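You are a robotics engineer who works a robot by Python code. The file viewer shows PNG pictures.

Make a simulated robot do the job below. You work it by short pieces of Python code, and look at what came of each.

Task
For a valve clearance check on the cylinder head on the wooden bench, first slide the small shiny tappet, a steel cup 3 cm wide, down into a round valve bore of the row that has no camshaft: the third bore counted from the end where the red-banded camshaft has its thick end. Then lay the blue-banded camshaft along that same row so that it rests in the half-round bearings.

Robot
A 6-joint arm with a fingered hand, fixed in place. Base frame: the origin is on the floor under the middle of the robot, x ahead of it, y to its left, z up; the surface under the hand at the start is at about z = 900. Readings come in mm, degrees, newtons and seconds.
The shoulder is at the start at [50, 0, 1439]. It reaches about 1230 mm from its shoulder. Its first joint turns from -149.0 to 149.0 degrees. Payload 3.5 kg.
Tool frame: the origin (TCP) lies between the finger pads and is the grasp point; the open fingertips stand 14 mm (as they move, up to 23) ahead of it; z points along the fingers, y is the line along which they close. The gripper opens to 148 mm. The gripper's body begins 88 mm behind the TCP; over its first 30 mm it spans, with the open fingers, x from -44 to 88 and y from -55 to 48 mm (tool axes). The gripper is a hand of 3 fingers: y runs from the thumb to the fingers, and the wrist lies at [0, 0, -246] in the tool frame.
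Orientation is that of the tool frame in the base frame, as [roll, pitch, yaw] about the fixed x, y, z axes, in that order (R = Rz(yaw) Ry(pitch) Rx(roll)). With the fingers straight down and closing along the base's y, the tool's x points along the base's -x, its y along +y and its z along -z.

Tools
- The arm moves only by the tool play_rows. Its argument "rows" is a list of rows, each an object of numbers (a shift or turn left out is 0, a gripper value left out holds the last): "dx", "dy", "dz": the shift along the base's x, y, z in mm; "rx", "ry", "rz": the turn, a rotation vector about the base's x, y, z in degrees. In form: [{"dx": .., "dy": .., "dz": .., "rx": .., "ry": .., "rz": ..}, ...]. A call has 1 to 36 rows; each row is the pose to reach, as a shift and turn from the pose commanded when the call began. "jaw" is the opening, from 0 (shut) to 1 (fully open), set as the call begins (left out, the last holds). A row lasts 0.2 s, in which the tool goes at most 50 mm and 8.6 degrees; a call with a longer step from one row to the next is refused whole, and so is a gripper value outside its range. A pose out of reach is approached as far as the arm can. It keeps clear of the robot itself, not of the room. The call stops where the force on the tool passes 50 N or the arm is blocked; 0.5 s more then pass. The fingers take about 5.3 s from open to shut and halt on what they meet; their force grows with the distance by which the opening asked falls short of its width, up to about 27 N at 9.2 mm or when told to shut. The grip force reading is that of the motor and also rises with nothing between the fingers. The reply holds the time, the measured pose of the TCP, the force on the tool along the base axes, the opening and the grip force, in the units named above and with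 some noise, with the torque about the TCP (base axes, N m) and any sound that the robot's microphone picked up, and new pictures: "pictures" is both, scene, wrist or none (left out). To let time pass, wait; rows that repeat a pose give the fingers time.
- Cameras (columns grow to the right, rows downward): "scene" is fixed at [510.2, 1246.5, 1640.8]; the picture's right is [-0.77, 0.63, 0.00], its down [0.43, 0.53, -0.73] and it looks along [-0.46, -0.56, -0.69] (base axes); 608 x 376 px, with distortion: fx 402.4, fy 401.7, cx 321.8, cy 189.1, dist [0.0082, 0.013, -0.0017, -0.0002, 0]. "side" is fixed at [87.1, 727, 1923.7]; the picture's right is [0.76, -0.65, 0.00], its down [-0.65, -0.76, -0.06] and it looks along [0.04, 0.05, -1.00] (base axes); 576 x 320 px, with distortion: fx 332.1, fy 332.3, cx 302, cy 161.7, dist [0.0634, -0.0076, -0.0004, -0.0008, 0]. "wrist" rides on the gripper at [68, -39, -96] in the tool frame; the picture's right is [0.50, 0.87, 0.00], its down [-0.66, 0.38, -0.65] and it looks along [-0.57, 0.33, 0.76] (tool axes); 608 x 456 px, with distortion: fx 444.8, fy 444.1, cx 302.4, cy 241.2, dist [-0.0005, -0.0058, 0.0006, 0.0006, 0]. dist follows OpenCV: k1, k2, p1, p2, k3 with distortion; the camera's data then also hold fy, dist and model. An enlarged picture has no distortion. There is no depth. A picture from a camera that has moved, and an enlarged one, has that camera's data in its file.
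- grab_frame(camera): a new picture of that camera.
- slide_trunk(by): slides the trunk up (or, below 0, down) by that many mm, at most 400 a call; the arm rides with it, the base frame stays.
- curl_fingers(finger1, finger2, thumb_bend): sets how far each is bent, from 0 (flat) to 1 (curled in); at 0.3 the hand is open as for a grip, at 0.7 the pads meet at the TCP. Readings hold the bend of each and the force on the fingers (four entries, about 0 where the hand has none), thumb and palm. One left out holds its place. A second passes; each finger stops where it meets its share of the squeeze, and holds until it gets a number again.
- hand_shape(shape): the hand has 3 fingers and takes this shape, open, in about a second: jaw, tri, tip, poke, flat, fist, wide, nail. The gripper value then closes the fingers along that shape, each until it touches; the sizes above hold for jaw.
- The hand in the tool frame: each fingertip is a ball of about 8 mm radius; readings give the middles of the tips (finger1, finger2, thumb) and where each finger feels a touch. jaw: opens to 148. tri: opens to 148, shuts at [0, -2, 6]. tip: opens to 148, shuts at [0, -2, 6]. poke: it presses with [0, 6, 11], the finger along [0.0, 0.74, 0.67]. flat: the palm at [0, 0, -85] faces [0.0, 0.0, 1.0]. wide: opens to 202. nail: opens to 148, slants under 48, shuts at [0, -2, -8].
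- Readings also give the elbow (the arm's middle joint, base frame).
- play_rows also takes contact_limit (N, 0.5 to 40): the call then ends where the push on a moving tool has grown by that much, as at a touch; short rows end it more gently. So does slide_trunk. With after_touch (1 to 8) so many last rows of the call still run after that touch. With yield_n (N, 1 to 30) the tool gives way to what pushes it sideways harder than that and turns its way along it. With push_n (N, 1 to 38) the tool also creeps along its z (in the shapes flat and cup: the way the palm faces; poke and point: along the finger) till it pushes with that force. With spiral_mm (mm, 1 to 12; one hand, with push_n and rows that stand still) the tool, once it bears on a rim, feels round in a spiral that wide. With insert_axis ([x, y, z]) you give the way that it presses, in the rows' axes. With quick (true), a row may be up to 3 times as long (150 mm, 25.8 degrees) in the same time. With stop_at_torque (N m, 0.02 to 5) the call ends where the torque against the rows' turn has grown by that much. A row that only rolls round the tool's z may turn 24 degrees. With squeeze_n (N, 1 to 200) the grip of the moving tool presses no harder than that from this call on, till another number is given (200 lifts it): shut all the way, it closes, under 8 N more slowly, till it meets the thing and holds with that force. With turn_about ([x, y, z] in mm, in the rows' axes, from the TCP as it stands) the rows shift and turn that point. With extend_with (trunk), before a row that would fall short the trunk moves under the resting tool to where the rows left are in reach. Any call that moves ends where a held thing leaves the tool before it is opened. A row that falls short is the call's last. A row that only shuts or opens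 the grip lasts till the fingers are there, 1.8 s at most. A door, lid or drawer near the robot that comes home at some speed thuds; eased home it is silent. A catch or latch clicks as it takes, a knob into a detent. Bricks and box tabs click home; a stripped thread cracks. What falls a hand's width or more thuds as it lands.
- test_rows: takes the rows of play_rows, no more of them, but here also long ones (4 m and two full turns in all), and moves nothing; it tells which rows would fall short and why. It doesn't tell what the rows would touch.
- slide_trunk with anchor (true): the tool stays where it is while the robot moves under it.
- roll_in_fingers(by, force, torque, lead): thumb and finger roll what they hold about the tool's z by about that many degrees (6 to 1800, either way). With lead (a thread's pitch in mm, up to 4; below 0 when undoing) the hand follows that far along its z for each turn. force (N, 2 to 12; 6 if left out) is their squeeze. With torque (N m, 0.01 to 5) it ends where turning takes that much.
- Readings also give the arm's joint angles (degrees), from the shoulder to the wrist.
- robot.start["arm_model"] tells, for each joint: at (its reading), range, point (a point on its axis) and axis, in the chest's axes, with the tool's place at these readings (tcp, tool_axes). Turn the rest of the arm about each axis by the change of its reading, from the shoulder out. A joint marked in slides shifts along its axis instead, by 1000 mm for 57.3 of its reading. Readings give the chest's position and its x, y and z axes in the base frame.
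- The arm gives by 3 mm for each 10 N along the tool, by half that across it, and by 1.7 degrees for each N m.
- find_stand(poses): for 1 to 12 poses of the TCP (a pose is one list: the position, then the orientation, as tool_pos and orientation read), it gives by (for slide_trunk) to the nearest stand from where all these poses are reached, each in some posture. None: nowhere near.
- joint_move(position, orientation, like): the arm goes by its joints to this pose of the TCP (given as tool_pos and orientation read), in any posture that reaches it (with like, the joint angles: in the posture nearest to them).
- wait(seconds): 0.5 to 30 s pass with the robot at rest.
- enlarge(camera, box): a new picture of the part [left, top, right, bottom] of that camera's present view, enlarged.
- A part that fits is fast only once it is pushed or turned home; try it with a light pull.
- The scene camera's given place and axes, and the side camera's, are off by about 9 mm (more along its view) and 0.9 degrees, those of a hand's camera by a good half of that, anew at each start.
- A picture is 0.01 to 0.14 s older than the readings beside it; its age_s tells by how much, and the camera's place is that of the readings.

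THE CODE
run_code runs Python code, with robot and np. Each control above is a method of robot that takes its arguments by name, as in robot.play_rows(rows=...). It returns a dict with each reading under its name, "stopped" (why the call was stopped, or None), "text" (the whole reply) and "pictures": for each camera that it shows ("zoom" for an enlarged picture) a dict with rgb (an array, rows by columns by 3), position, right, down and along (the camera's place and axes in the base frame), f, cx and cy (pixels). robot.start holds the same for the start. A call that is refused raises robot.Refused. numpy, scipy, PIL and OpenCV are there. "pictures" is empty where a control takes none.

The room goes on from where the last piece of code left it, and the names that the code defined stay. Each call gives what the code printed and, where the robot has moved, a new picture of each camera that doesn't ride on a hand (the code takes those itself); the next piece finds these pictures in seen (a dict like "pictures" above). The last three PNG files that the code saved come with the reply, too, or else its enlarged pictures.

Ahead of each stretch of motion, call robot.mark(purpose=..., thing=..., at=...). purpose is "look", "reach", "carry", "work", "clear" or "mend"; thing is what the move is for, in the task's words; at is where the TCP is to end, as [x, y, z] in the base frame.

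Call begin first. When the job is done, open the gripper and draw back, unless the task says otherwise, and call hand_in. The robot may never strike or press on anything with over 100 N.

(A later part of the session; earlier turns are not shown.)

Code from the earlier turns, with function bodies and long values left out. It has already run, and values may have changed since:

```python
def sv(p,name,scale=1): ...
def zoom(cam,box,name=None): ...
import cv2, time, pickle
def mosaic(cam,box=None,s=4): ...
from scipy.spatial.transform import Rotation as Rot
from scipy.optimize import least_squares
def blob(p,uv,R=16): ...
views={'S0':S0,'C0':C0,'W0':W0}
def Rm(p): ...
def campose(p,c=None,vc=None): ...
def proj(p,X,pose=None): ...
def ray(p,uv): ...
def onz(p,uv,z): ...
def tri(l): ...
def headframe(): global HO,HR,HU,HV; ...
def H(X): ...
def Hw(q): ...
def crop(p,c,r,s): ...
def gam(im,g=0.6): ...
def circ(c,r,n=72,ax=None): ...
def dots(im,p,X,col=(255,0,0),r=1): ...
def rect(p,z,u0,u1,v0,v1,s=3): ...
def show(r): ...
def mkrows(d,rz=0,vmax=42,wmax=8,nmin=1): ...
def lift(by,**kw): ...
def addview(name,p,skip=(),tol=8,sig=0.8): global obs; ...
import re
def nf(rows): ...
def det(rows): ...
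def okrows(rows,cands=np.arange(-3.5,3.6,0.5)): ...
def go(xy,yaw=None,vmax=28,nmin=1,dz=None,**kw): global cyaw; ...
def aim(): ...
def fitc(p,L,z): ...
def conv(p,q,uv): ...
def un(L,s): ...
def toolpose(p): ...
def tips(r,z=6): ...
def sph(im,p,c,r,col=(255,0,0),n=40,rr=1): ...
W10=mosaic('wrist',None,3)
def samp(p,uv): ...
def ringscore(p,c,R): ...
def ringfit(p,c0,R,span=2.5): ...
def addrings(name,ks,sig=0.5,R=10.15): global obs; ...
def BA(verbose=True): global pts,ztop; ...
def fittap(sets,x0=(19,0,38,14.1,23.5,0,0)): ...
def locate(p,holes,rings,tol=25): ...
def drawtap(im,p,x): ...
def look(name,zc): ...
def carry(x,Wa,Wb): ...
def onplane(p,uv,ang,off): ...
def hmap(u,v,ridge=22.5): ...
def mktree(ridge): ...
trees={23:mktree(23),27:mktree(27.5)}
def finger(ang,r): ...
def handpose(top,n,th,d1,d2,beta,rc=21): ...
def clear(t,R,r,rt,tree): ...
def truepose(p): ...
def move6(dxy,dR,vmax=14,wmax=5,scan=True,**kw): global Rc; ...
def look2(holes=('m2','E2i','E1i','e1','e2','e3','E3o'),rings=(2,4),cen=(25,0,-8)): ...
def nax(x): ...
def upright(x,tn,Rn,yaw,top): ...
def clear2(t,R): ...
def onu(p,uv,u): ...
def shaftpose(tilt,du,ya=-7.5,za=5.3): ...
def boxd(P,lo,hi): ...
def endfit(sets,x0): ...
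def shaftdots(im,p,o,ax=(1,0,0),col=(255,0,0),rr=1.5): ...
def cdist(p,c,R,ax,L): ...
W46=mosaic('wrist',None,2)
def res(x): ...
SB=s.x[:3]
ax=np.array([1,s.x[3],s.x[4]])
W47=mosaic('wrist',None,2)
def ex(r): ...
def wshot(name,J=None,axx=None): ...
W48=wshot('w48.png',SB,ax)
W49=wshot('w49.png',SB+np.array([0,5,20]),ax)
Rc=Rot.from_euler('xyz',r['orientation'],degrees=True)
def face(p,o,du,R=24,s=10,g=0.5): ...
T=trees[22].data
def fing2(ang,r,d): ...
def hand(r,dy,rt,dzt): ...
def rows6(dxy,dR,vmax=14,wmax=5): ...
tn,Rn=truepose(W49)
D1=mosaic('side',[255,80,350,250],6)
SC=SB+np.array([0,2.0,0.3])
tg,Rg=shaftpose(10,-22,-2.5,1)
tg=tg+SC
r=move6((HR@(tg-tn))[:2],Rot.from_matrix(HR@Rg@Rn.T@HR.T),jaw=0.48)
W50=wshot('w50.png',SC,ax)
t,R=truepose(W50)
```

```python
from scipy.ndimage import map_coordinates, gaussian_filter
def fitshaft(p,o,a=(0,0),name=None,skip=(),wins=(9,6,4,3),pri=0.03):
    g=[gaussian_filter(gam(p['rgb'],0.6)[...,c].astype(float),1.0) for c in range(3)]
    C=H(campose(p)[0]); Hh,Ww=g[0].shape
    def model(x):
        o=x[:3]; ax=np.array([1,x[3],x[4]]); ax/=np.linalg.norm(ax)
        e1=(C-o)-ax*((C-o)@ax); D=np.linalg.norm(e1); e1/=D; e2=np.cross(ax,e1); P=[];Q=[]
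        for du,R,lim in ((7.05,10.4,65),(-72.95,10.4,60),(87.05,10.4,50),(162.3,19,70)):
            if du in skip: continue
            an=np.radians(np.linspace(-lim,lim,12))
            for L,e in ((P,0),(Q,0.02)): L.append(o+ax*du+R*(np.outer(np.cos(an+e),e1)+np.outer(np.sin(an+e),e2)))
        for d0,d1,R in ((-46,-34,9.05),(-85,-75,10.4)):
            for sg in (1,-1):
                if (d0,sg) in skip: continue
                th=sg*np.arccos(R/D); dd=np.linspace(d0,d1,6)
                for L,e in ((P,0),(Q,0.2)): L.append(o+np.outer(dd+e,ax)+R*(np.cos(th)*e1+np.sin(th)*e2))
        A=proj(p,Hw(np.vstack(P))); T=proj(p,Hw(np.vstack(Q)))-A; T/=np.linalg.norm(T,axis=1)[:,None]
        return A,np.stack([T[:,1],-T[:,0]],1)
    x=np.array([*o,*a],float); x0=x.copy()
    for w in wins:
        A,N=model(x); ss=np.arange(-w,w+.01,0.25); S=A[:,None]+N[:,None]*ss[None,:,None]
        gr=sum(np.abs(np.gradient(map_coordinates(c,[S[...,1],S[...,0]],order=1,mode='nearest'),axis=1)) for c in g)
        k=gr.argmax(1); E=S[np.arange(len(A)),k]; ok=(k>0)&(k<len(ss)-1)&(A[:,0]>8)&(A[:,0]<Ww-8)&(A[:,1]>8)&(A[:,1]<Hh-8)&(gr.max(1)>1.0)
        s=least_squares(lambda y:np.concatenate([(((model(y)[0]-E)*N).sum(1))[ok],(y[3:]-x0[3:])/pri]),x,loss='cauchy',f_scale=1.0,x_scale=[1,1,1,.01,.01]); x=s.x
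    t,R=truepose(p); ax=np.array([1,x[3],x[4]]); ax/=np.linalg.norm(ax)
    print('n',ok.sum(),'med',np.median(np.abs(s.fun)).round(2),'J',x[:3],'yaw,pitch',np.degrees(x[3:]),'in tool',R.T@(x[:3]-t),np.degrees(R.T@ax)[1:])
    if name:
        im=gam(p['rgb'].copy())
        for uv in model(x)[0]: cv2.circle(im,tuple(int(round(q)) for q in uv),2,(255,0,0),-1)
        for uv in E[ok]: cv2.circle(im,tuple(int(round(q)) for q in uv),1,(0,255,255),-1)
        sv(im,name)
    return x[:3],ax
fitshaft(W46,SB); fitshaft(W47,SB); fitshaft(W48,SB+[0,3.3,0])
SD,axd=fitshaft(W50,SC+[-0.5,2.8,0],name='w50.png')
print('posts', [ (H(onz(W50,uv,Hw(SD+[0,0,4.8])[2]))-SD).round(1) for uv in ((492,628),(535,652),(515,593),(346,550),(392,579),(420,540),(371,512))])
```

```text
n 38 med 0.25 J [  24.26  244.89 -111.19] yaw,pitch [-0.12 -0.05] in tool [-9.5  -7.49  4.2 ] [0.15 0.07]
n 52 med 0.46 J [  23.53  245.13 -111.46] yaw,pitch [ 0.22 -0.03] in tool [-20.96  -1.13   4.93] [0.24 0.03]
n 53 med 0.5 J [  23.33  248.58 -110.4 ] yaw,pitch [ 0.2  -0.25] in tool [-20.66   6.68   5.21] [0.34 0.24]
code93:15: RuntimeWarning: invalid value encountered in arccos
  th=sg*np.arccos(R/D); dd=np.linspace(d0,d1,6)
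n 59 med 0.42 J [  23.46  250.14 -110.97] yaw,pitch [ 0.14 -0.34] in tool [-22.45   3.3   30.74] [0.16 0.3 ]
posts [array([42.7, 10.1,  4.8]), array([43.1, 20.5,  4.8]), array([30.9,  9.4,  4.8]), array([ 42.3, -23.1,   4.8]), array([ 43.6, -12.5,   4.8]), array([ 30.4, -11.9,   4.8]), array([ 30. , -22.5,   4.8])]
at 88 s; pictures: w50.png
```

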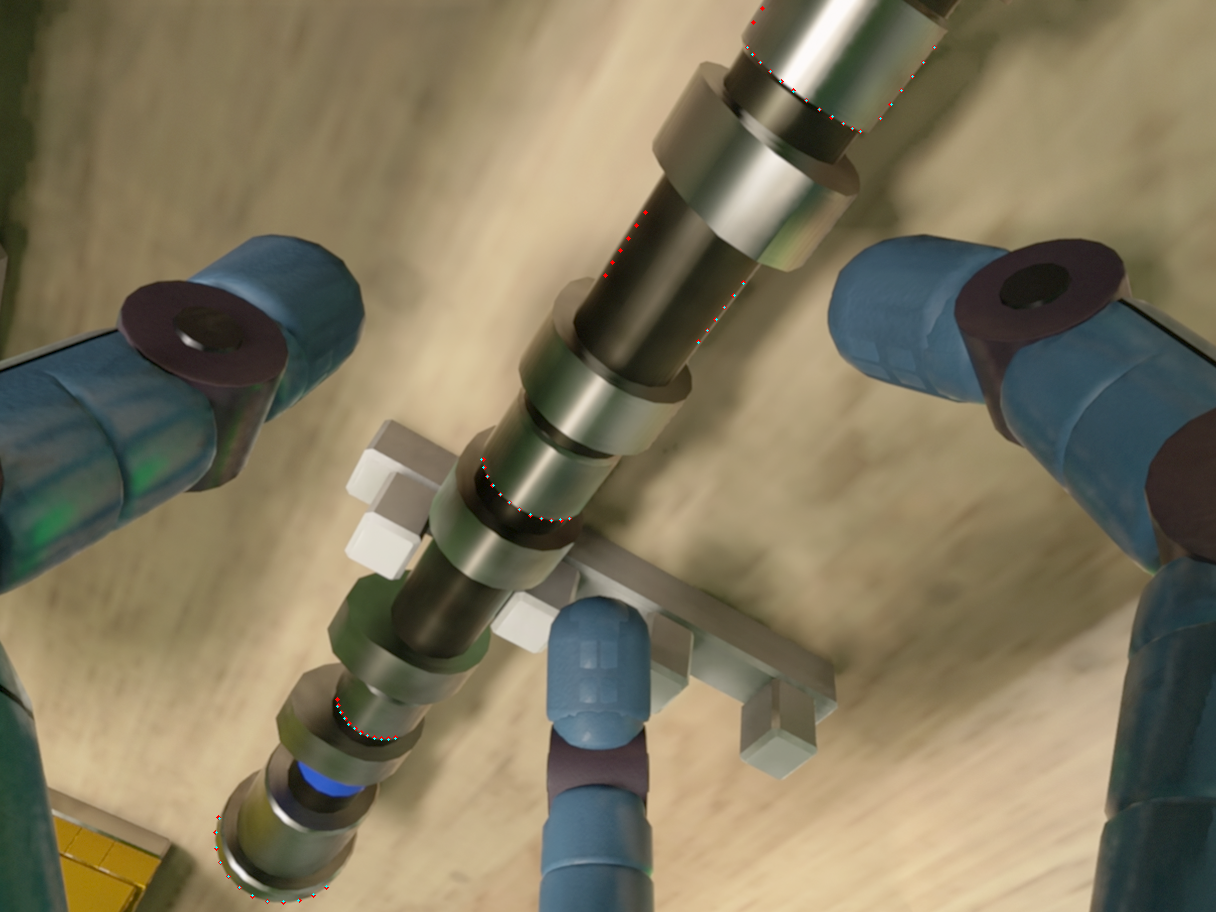

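```python
r=lift(-30.5,contact_limit=10); ex(r)
W51=mosaic('wrist',None,2)
SE,axe=fitshaft(W51,SD,name='w51.png')
print('posts', [ (H(onz(W51,proj(W51,Hw(SD+q)),Hw(SE+[0,0,4.8])[2]))-SE).round(1) for q in ([43,9.8,4.8],[43,-12.2,4.8])])
```

```text
{'stopped': None, 'time': 90.5, 'tool_pos': [-22.3, 941.8, 925.4], 'orientation': [-170.3, 0.0, -135.1], 'force': [0.2, -1.5, -0.4], 'ft_torque': [-0.01, -0.02, -0.09], 'grip_width': 70.1, 'grasp_force': 0.2, 'finger forces': [0.0, 1.8, 0.1, 0.1, 0.0, 0.1], 'fingertips': [[37.5, 20.7, 6.1], [-36.5, 20.1, 6.3], [0.6, -44.6, 6.1]], 'joint angles': [-95.9, 0.0, 15.4, 15.4, -6.1, -97.5, -39.3], 'chest position': [0.3, 1.3, 1168.3]}
['touch: [-, [-52.3, 35.2, -9.2], -]']
['bend: [0.51, 0.52, 0.51]', 'touch: [-, [-52.3, 35.2, -9.2], -]']
n 45 med 0.22 J [  24.35  249.   -110.54] yaw,pitch [-0.08 -0.11] in tool [-22.14  -1.39   1.16] [0.12 0.12]
posts [array([41.5, 10.8,  4.8]), array([ 41.5, -11.1,   4.8])]
at 91 s; pictures: scene, side, w51.png
```

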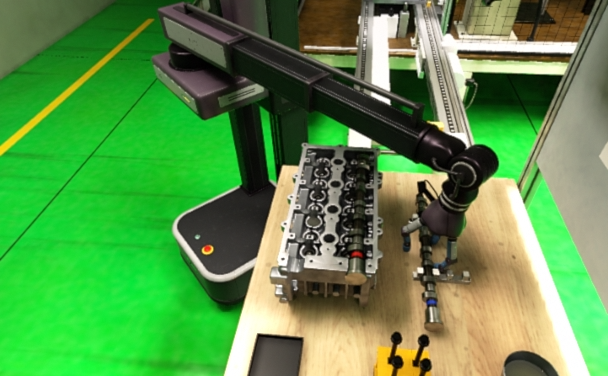

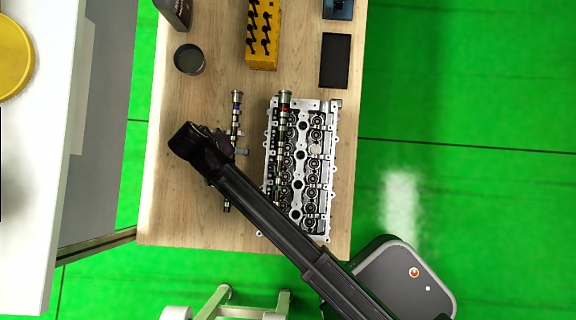

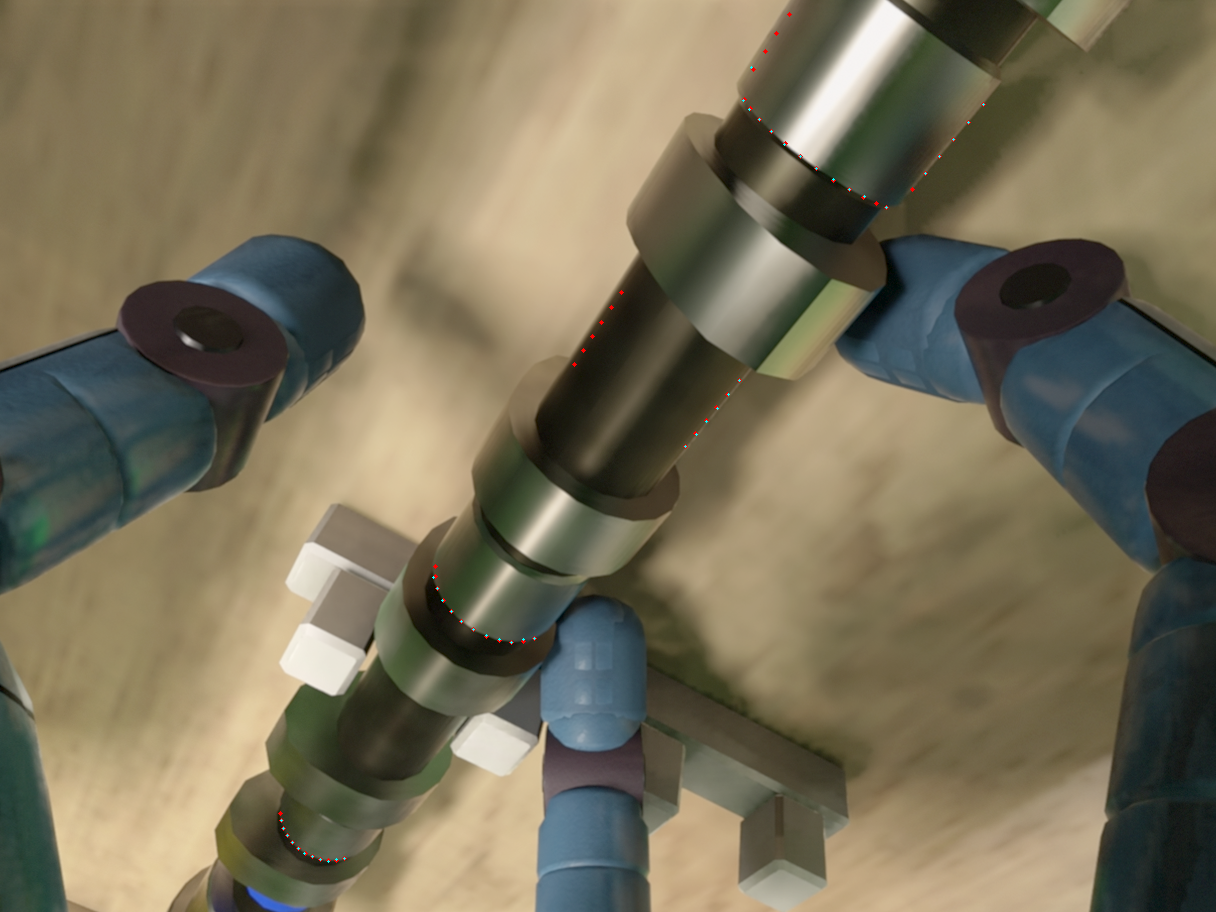

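```python
r=show(robot.curl_fingers(thumb_bend=0.67)); ex(r)
W52=mosaic('wrist',None,2)
SF,axf=fitshaft(W52,SE+[0,1.5,0],name='w52.png')
```

```text
{'stopped': None, 'time': 92.0, 'tool_pos': [-16.9, 939.5, 927.1], 'orientation': [-170.1, 0.0, -135.3], 'force': [7.6, -12.2, 0.6], 'ft_torque': [0.03, 0.02, -0.02], 'grip_width': 38.2, 'grasp_force': 10.2, 'finger forces': [1.6, 1.7, 0.0, 0.0, 17.3, 0.0], 'fingertips': [[37.9, 23.1, 6.0], [-37.8, 24.8, 6.7], [0.5, -13.9, 5.1]], 'joint angles': [-95.8, 0.0, 15.3, 15.3, -6.3, -97.8, -39.4], 'chest position': [1.1, -1.4, 1167.3]}
['mean force: [3.39, -4.8, 0.02]', 'touch: [[38.4, 16.9, 4.0], [-48.8, 22.5, -6.1], [0.1, -9.1, 5.6]]']
['mean force: [3.39, -4.8, 0.02]', 'bend: [0.5, 0.5, 0.66]', 'touch: [[38.4, 16.9, 4.0], [-48.8, 22.5, -6.1], [0.1, -9.1, 5.6]]']
n 48 med 0.51 J [  24.16  248.98 -111.7 ] yaw,pitch [ 0.02 -0.1 ] in tool [-21.52   4.08   0.62] [ 0.22 -0.01]
at 92 s; pictures: scene, side, w52.png
```

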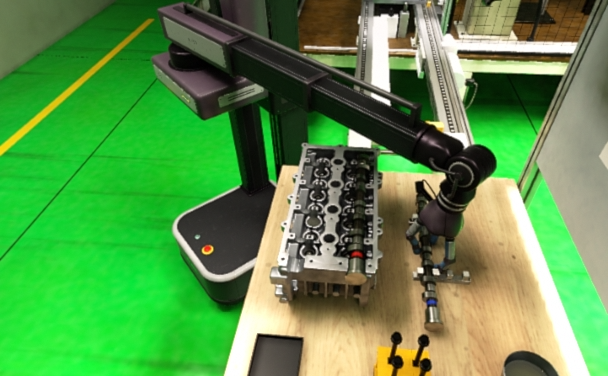

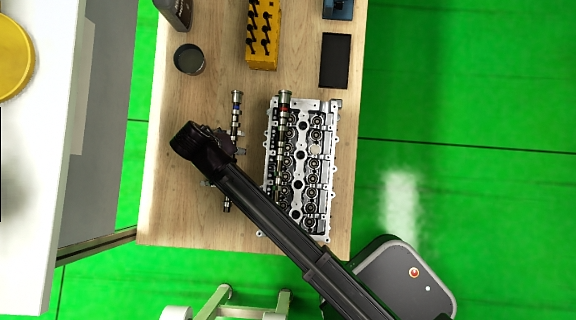

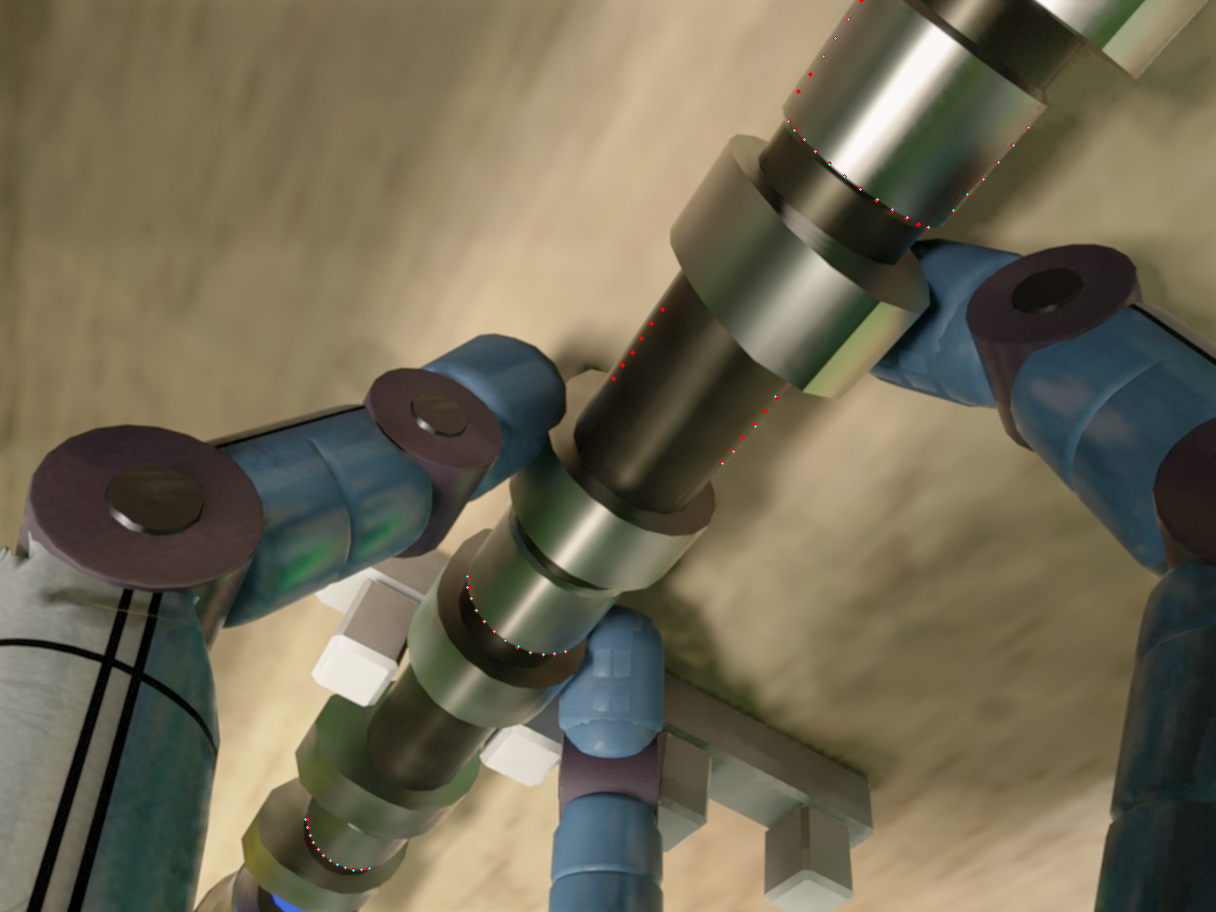

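```python
def shift(path,**kw):
    rows=[]
    for du,dv in path:
        d=HR@np.array([du,dv,0]); rows.append(dict(dx=float(d[0]),dy=float(d[1])))
    r=show(robot.play_rows(rows=okrows(rows),**kw)); ex(r); return r
r=shift([(-0.5,-3),(-2,-6),(-4.5,-8),(-7,-9.3),(-8,-10)])
W53=mosaic('wrist',None,2)
t,R=truepose(W53)
SG,axg=fitshaft(W53,t+R@np.array([-22.5,6,0]),name='w53.png',wins=(14,9,6,4,3))
```

```text
ok [-2.  -1.5 -1.  -0.5  0.   0.5  1.   1.5  2. ] dz 0.0 rows 5
{'stopped': None, 'time': 93.6, 'tool_pos': [-22.9, 931.3, 924.9], 'orientation': [-170.4, 0.0, -135.1], 'force': [-2.4, 2.2, -0.3], 'ft_torque': [-0.02, -0.01, -0.06], 'grip_width': 38.2, 'grasp_force': 1.6, 'finger forces': [1.9, 1.1, 0.1, 0.0, 0.3, 0.0], 'fingertips': [[36.5, 23.5, 5.9], [-36.6, 25.1, 6.0], [0.5, -13.9, 5.1]], 'joint angles': [-95.9, 0.0, 15.1, 15.0, -6.0, -97.5, -39.3], 'chest position': [-1.1, -0.1, 1168.8]}
['touch: [[36.9, 18.0, 4.3], [-41.0, 18.7, 1.8], -]', "joints allow a turn about the tool's z of: [210.0, -130.0]"]
['bend: [0.51, 0.5, 0.67]', 'touch: [[36.9, 18.0, 4.3], [-41.0, 18.7, 1.8], -]']
n 30 med 0.37 J [  15.27  247.14 -109.43] yaw,pitch [0.36 0.47] in tool [-22.11   4.01  -2.42] [ 0.33 -0.57]
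at 94 s; pictures: scene, side, w53.png
```

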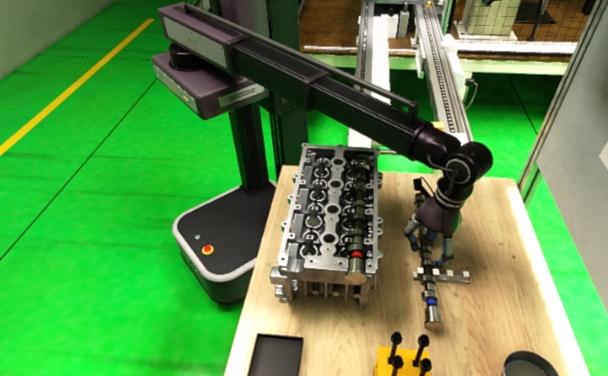

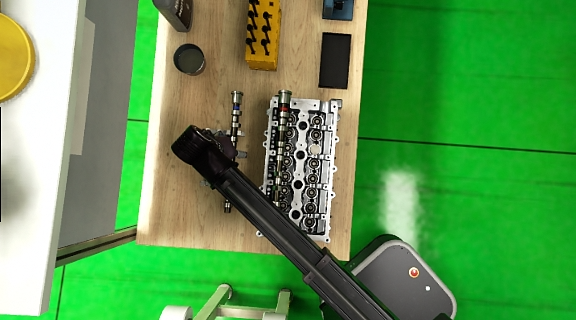

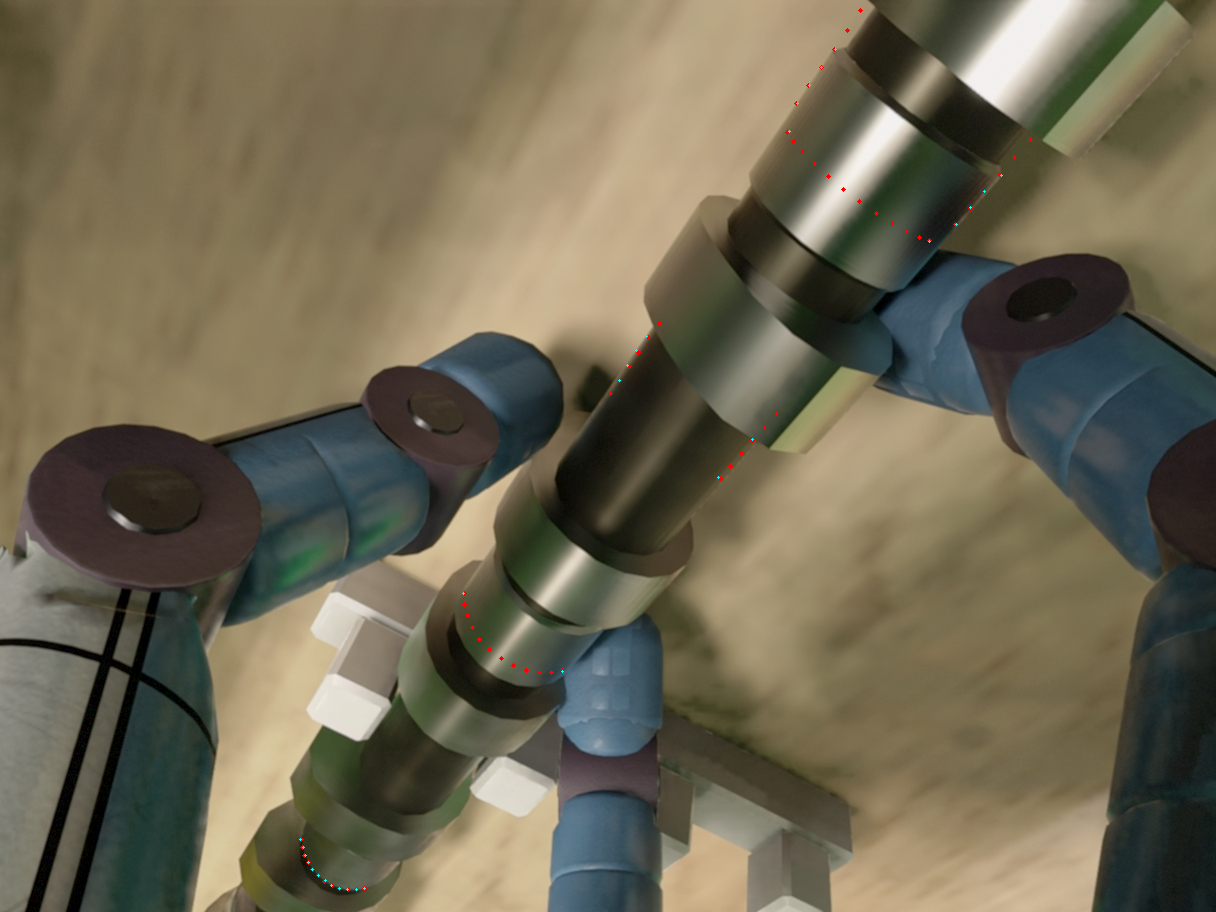

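```python
SG,axg=fitshaft(W53,t+R@np.array([-28.5,4.5,-0.5]),name='w53.png',wins=(14,9,6,4,3))
print('posts', [ (H(onz(W53,uv,Hw(SG+[0,0,4.8])[2]))-SG).round(1) for uv in ((471,790),(522,816),(556,785),(497,757),(307,712),(360,741),(391,706),(330,673))])
sv(np.hstack([face(W53,SG,d) for d in (-67,-25.5,12.4)]),'faces.png')
S53=mosaic('scene',[385,200,486,325],6); sv(gam(S53['rgb'],0.7),'s53.png',1.5)
```

```text
n 56 med 0.4 J [  21.88  247.77 -111.68] yaw,pitch [ 0.59 -0.19] in tool [-28.72   5.01  -0.31] [0.67 0.04]
posts [array([44.7, 11.4,  4.8]), array([45.1, 22.5,  4.8]), array([32.2, 22.9,  4.8]), array([32.4, 10.9,  4.8]), array([ 44.8, -21.6,   4.8]), array([ 45.8, -10.8,   4.8]), array([32.6, -9.9,  4.8]), array([ 31.9, -21.8,   4.8])]
at 94 s; pictures: w53.png, faces.png, s53.png
```

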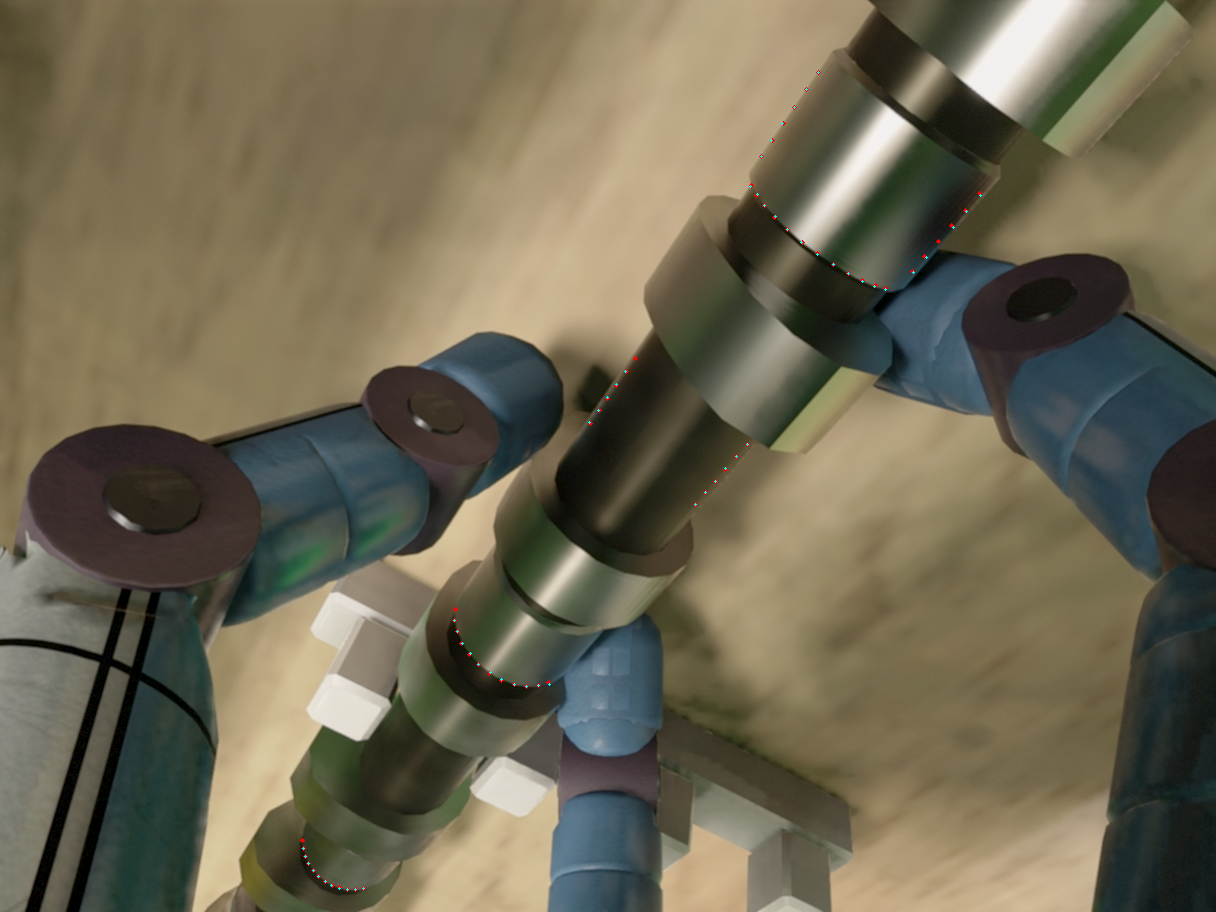

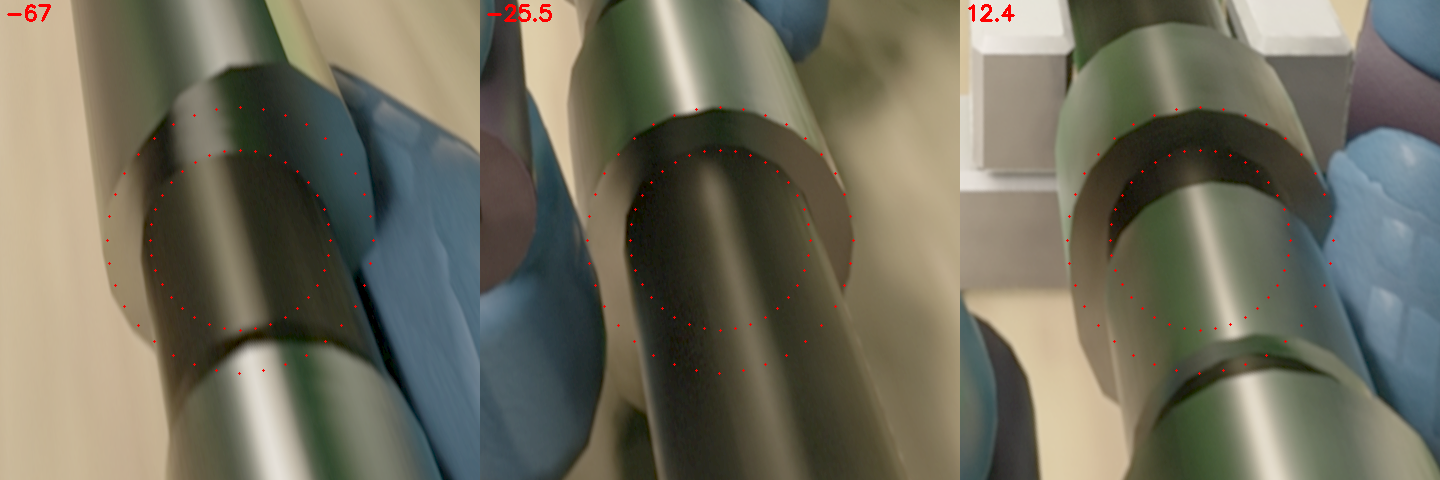

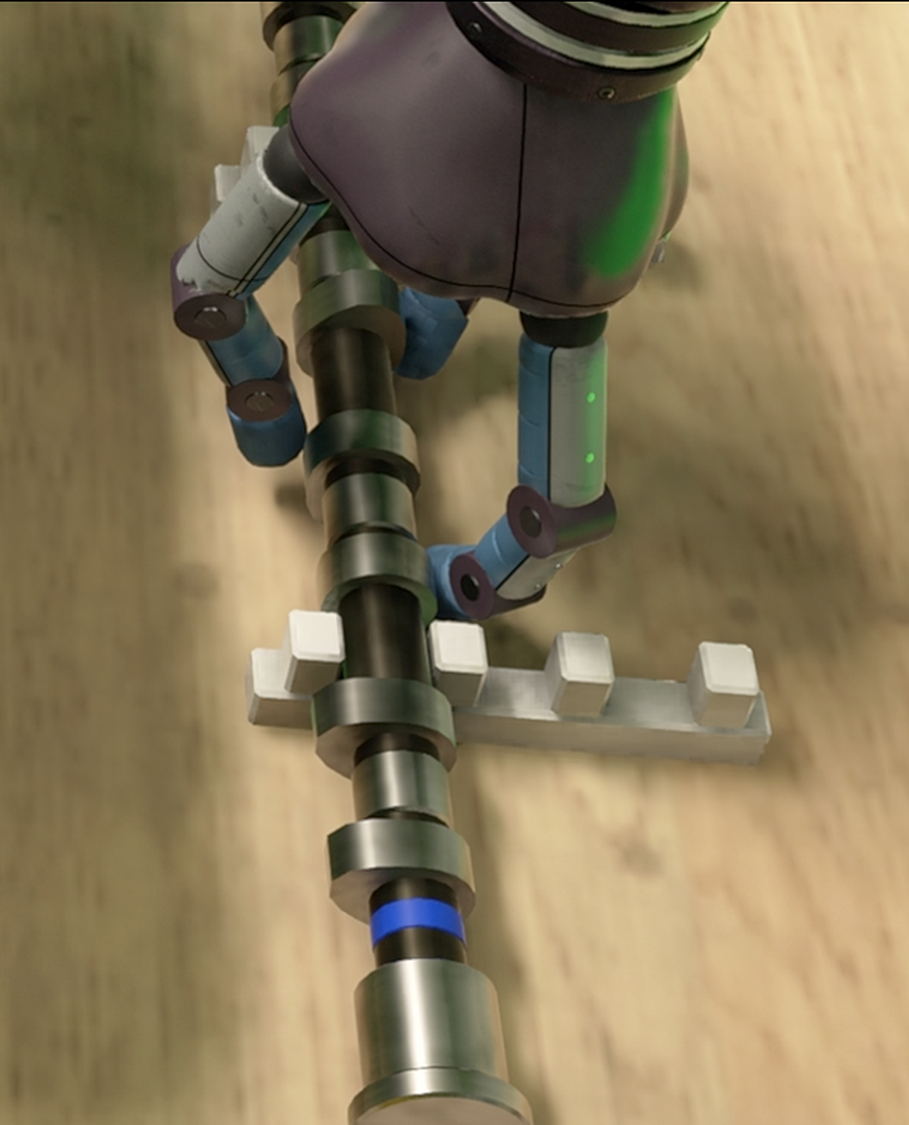

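```python
r=shift([(0,0.7),(0,2.2),(1,3.5),(4,3.7),(6.6,2.5),(6.8,-0.3),(6.8,-2.3)],jaw=0.48)
W54=mosaic('wrist',None,2)
t,R=truepose(W54)
SH4,ax4=fitshaft(W54,t+R@np.array([-22,6.5,-0.5]),name='w54.png',wins=(14,9,6,4,3))
```

```text
ok [-2.  -1.5 -1.  -0.5  0.   0.5  1.   1.5  2.   2.5] dz 0.25 rows 7
{'stopped': None, 'time': 95.7, 'tool_pos': [-18.9, 934.5, 926.7], 'orientation': [-170.4, 0.1, -134.4], 'force': [-6.8, 0.2, -0.8], 'ft_torque': [0.05, -0.04, 0.19], 'grip_width': 79.7, 'grasp_force': 0.0, 'finger forces': [1.7, 4.8, 0.1, 0.0, 0.0, 0.0], 'fingertips': [[41.3, 25.2, 6.2], [-47.4, 29.2, 6.1], [0.3, -44.0, 6.0]], 'joint angles': [-95.7, 0.0, 15.1, 15.1, -6.1, -97.3, -40.2], 'chest position': [-1.5, -0.2, 1168.8]}
['touch: [[42.1, 19.1, 3.5], [-56.3, 28.3, -3.6], -]', "joints allow a turn about the tool's z of: [210.0, -130.0]"]
['bend: [0.48, 0.44, 0.51]', 'touch: [[42.1, 19.1, 3.5], [-56.3, 28.3, -3.6], -]']
n 51 med 0.49 J [  22.41  247.09 -110.6 ] yaw,pitch [ 0.26 -0.25] in tool [-24.29   4.67  -0.82] [-0.38  0.17]
at 99 s; pictures: scene, side, w54.png
```

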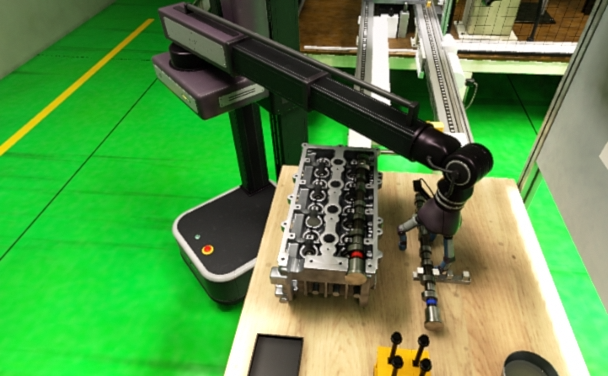

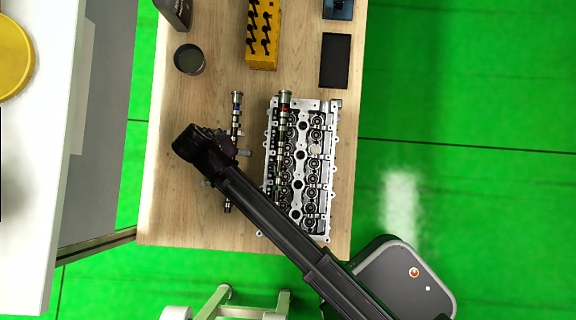

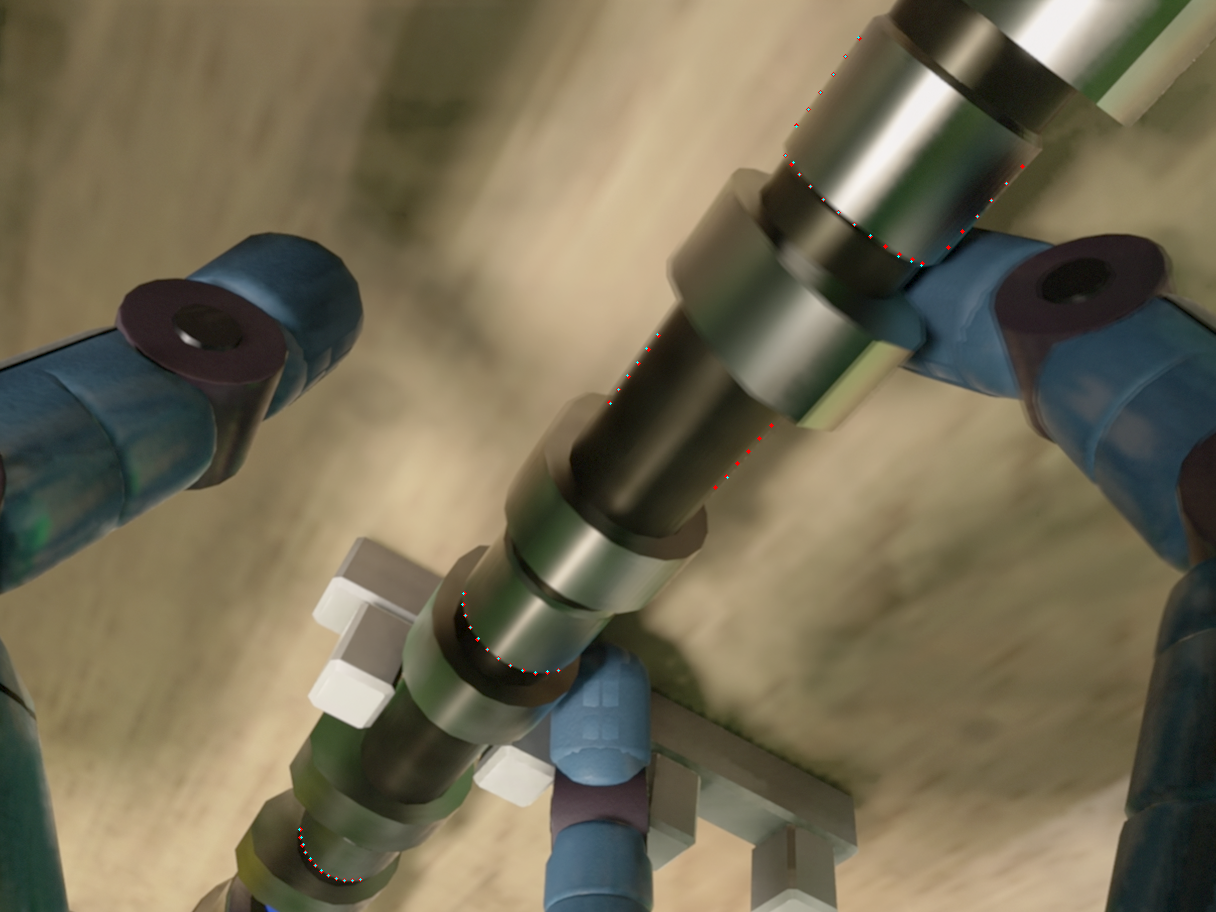

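```python
r=show(robot.curl_fingers(finger1=0.505,finger2=0.505,thumb_bend=0.71)); ex(r)
W55=mosaic('wrist',None,2)
t,R=truepose(W55)
S5,ax5=fitshaft(W55,t+R@np.array([-22.5,8.5,-0.5]),name='w55.png',wins=(14,9,6,4,3))
```

```text
{'stopped': None, 'time': 102.7, 'tool_pos': [-13.5, 934.1, 925.5], 'orientation': [-170.2, 0.1, -135.6], 'force': [-0.7, 0.7, 0.6], 'ft_torque': [0.02, -0.03, -0.37], 'grip_width': 37.4, 'grasp_force': 18.9, 'finger forces': [12.0, 7.5, 0.0, 0.1, 17.7, 0.0], 'fingertips': [[39.3, 26.2, 6.0], [-30.9, 27.1, 5.2], [0.4, -8.9, 7.1]], 'joint angles': [-95.5, 0.0, 15.1, 15.1, -6.3, -97.5, -39.3], 'chest position': [-1.0, 0.2, 1168.8]}
['mean force: [-5.51, 2.47, -0.36]', 'touch: [[40.0, 21.4, 4.8], [-33.1, 21.9, 2.1], [0.1, -3.9, 6.7]]']
['mean force: [-5.51, 2.47, -0.36]', 'bend: [0.49, 0.53, 0.7]', 'touch: [[40.0, 21.4, 4.8], [-33.1, 21.9, 2.1], [0.1, -3.9, 6.7]]']
n 52 med 0.29 J [  22.69  247.41 -111.27] yaw,pitch [ 0.19 -0.2 ] in tool [-20.84   8.44  -1.04] [0.89 0.15]
at 103 s; pictures: scene, side, w55.png
```

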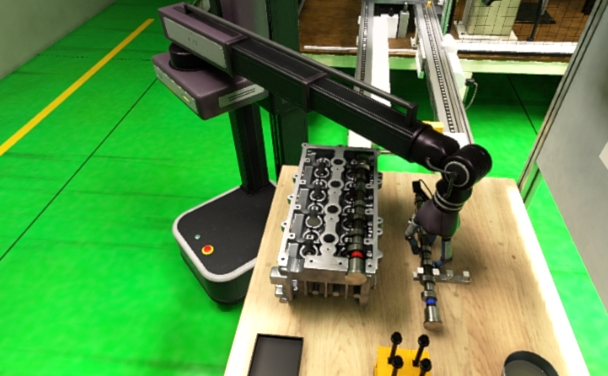

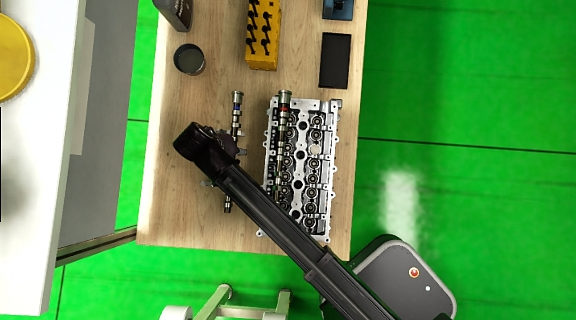

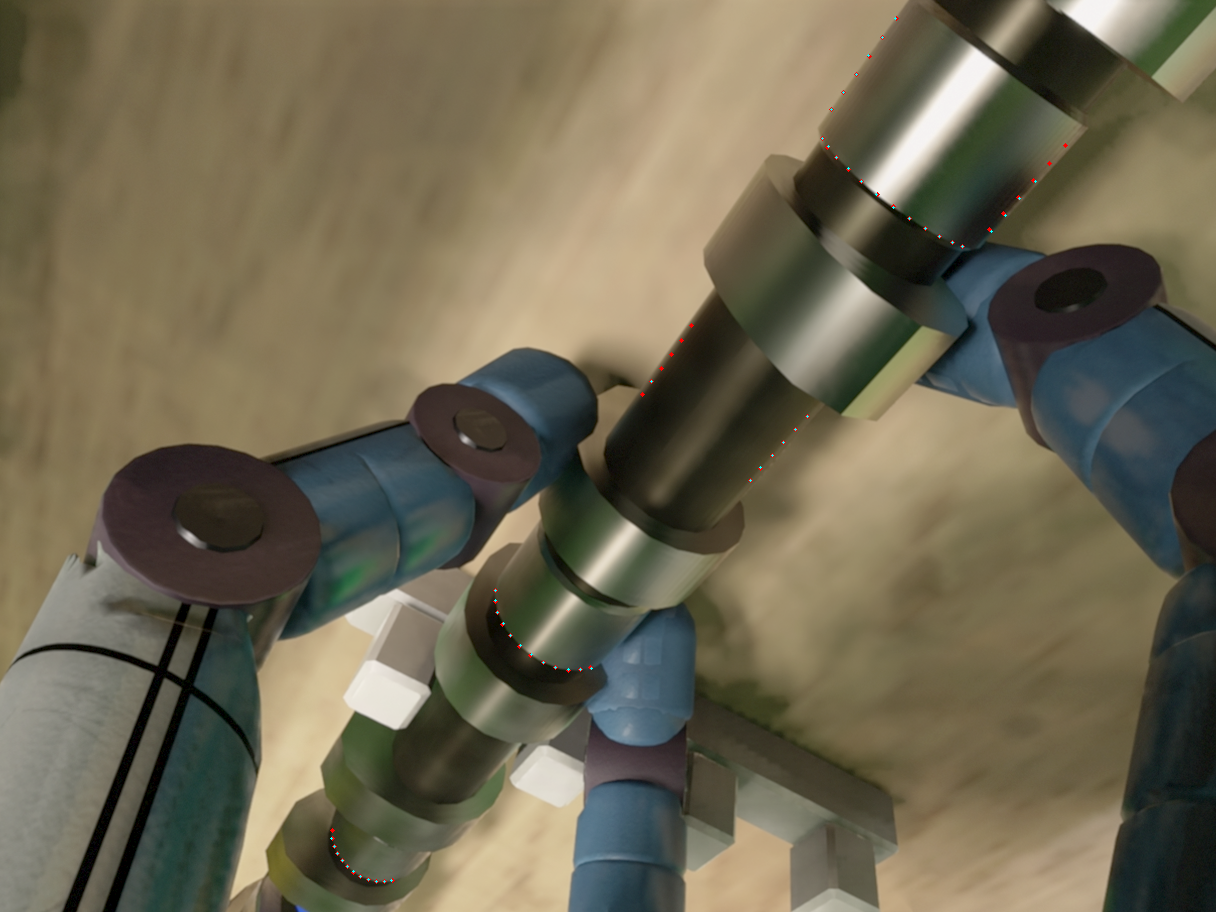

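```python
r=shift([(-2,-0.3),(-4.8,-0.8),(-6.5,-1.2)])
W56=mosaic('wrist',None,2)
t,R=truepose(W56)
S6,ax6=fitshaft(W56,t+R@np.array([-21.5,9,-1]),name='w56.png',wins=(14,9,6,4,3))
```

```text
ok [-2.5 -2.  -1.5 -1.  -0.5  0.   0.5  1.   1.5  2. ] dz -0.25 rows 3
{'stopped': None, 'time': 103.8, 'tool_pos': [-17.3, 929.3, 924.6], 'orientation': [-170.4, 0.1, -135.8], 'force': [0.2, 5.2, -0.1], 'ft_torque': [-0.05, 0.01, -0.37], 'grip_width': 37.0, 'grasp_force': 18.0, 'finger forces': [12.4, 6.9, 0.1, 0.0, 17.2, 0.0], 'fingertips': [[39.3, 26.4, 6.8], [-31.0, 28.2, 5.0], [0.1, -7.1, 6.8]], 'joint angles': [-95.7, 0.0, 15.0, 14.9, -6.1, -97.5, -39.0], 'chest position': [-0.9, 0.4, 1168.8]}
['touch: [[40.0, 22.0, 3.4], [-33.8, 23.2, 1.7], [-0.2, -2.2, 5.8]]', "joints allow a turn about the tool's z of: [210.0, -130.0]"]
['bend: [0.49, 0.52, 0.7]', 'touch: [[40.0, 22.0, 3.4], [-33.8, 23.2, 1.7], [-0.2, -2.2, 5.8]]']
n 54 med 0.36 J [  16.05  248.08 -110.77] yaw,pitch [ 0.5  -0.09] in tool [-21.39   9.88  -1.42] [ 1.12 -0.02]
at 104 s; pictures: scene, side, w56.png
```

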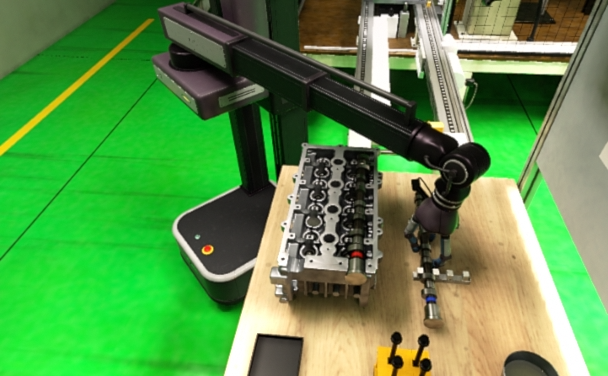

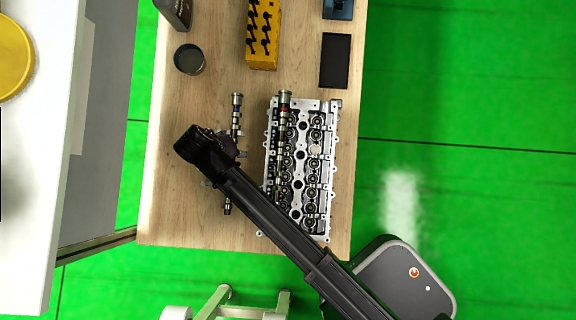

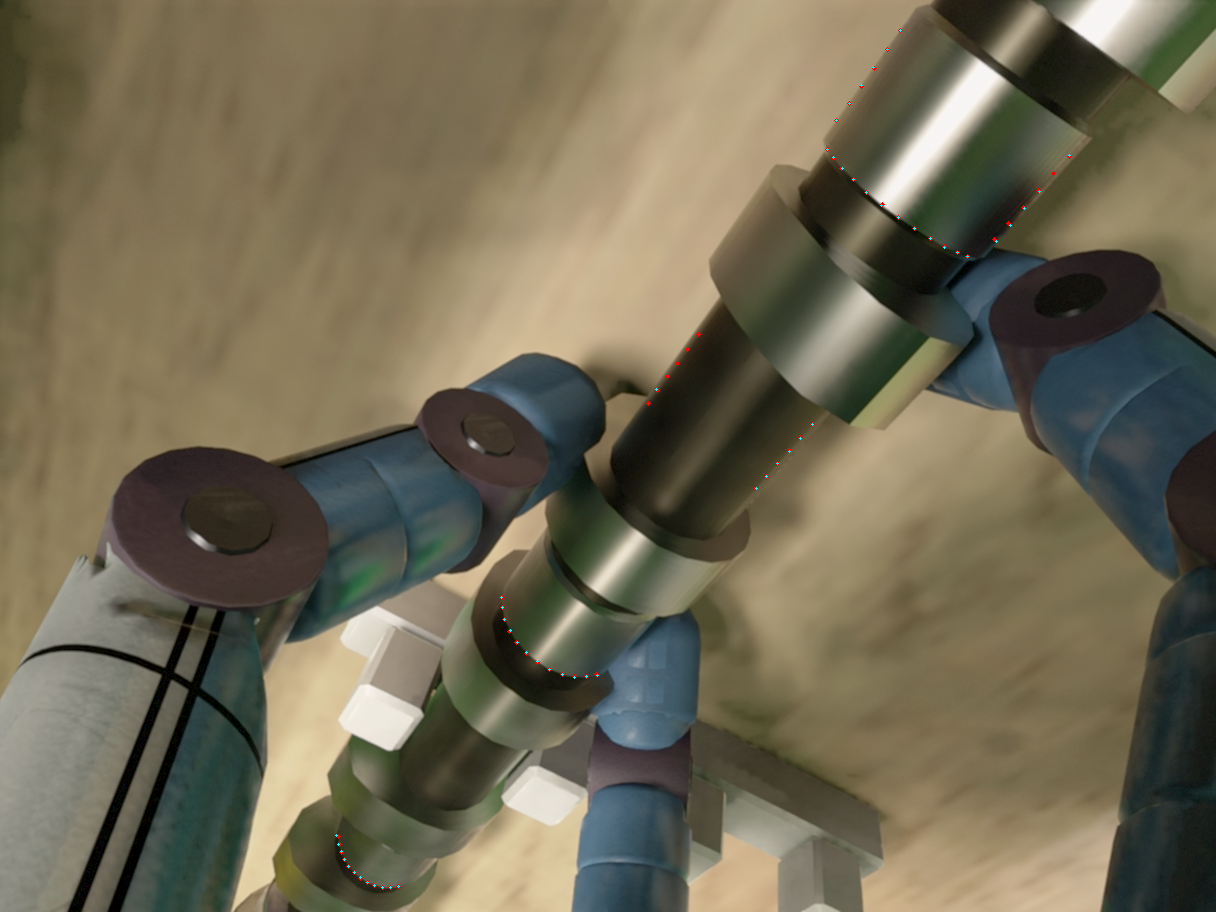

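```python
r=show(robot.curl_fingers(finger1=0.483,finger2=0.48,thumb_bend=0.665)); ex(r)
if r['fingertips'][1][0]<-37:
    r=show(robot.curl_fingers(thumb_bend=0.71)); ex(r)
W57=mosaic('wrist',None,2)
t,R=truepose(W57)
S7,ax7=fitshaft(W57,t+R@np.array([-21.5,9.5,-1]),name='w57.png',wins=(14,9,6,4,3))
```

```text
{'stopped': None, 'time': 105.3, 'tool_pos': [-19.4, 929.4, 925.4], 'orientation': [-170.5, 0.1, -135.4], 'force': [-3.3, 4.2, -2.3], 'ft_torque': [0.05, -0.06, -0.27], 'grip_width': 42.0, 'grasp_force': 2.9, 'finger forces': [5.4, 0.0, 0.0, 0.0, 0.0, 0.0], 'fingertips': [[40.4, 25.8, 6.5], [-37.7, 31.6, 5.3], [0.2, -14.3, 6.7]], 'joint angles': [-95.8, 0.0, 15.0, 14.9, -6.1, -97.4, -39.1], 'chest position': [-1.1, 0.3, 1168.8]}
['mean force: [-1.19, 3.9, -0.68]', 'touch: [[40.7, 19.7, 3.8], -, -]']
['mean force: [-1.19, 3.9, -0.68]', 'bend: [0.49, 0.48, 0.67]', 'touch: [[40.7, 19.7, 3.8], -, -]']
{'stopped': None, 'time': 107.3, 'tool_pos': [-17.7, 927.4, 924.7], 'orientation': [-170.2, 0.2, -135.5], 'force': [-0.7, 1.9, -0.3], 'ft_torque': [0.08, -0.14, -0.3], 'grip_width': 38.1, 'grasp_force': 7.5, 'finger forces': [8.5, 0.2, 0.0, 0.0, 5.9, 0.0], 'fingertips': [[39.2, 26.6, 6.5], [-38.3, 30.6, 6.2], [-0.3, -7.5, 5.6]], 'joint angles': [-95.8, 0.0, 15.0, 14.9, -6.3, -97.5, -39.1], 'chest position': [-1.0, 0.2, 1168.8]}
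['mean force: [-0.26, 0.97, -0.19]', 'touch: [[40.4, 22.4, 1.9], -, [0.3, -2.4, 5.4]]']
['mean force: [-0.26, 0.97, -0.19]', 'bend: [0.49, 0.48, 0.7]', 'touch: [[40.4, 22.4, 1.9], -, [0.3, -2.4, 5.4]]']
n 53 med 0.3 J [  15.78  248.09 -111.8 ] yaw,pitch [ 0.65 -0.15] in tool [-22.52  10.63  -1.36] [1.18 0.11]
at 107 s; pictures: scene, side, w57.png
```

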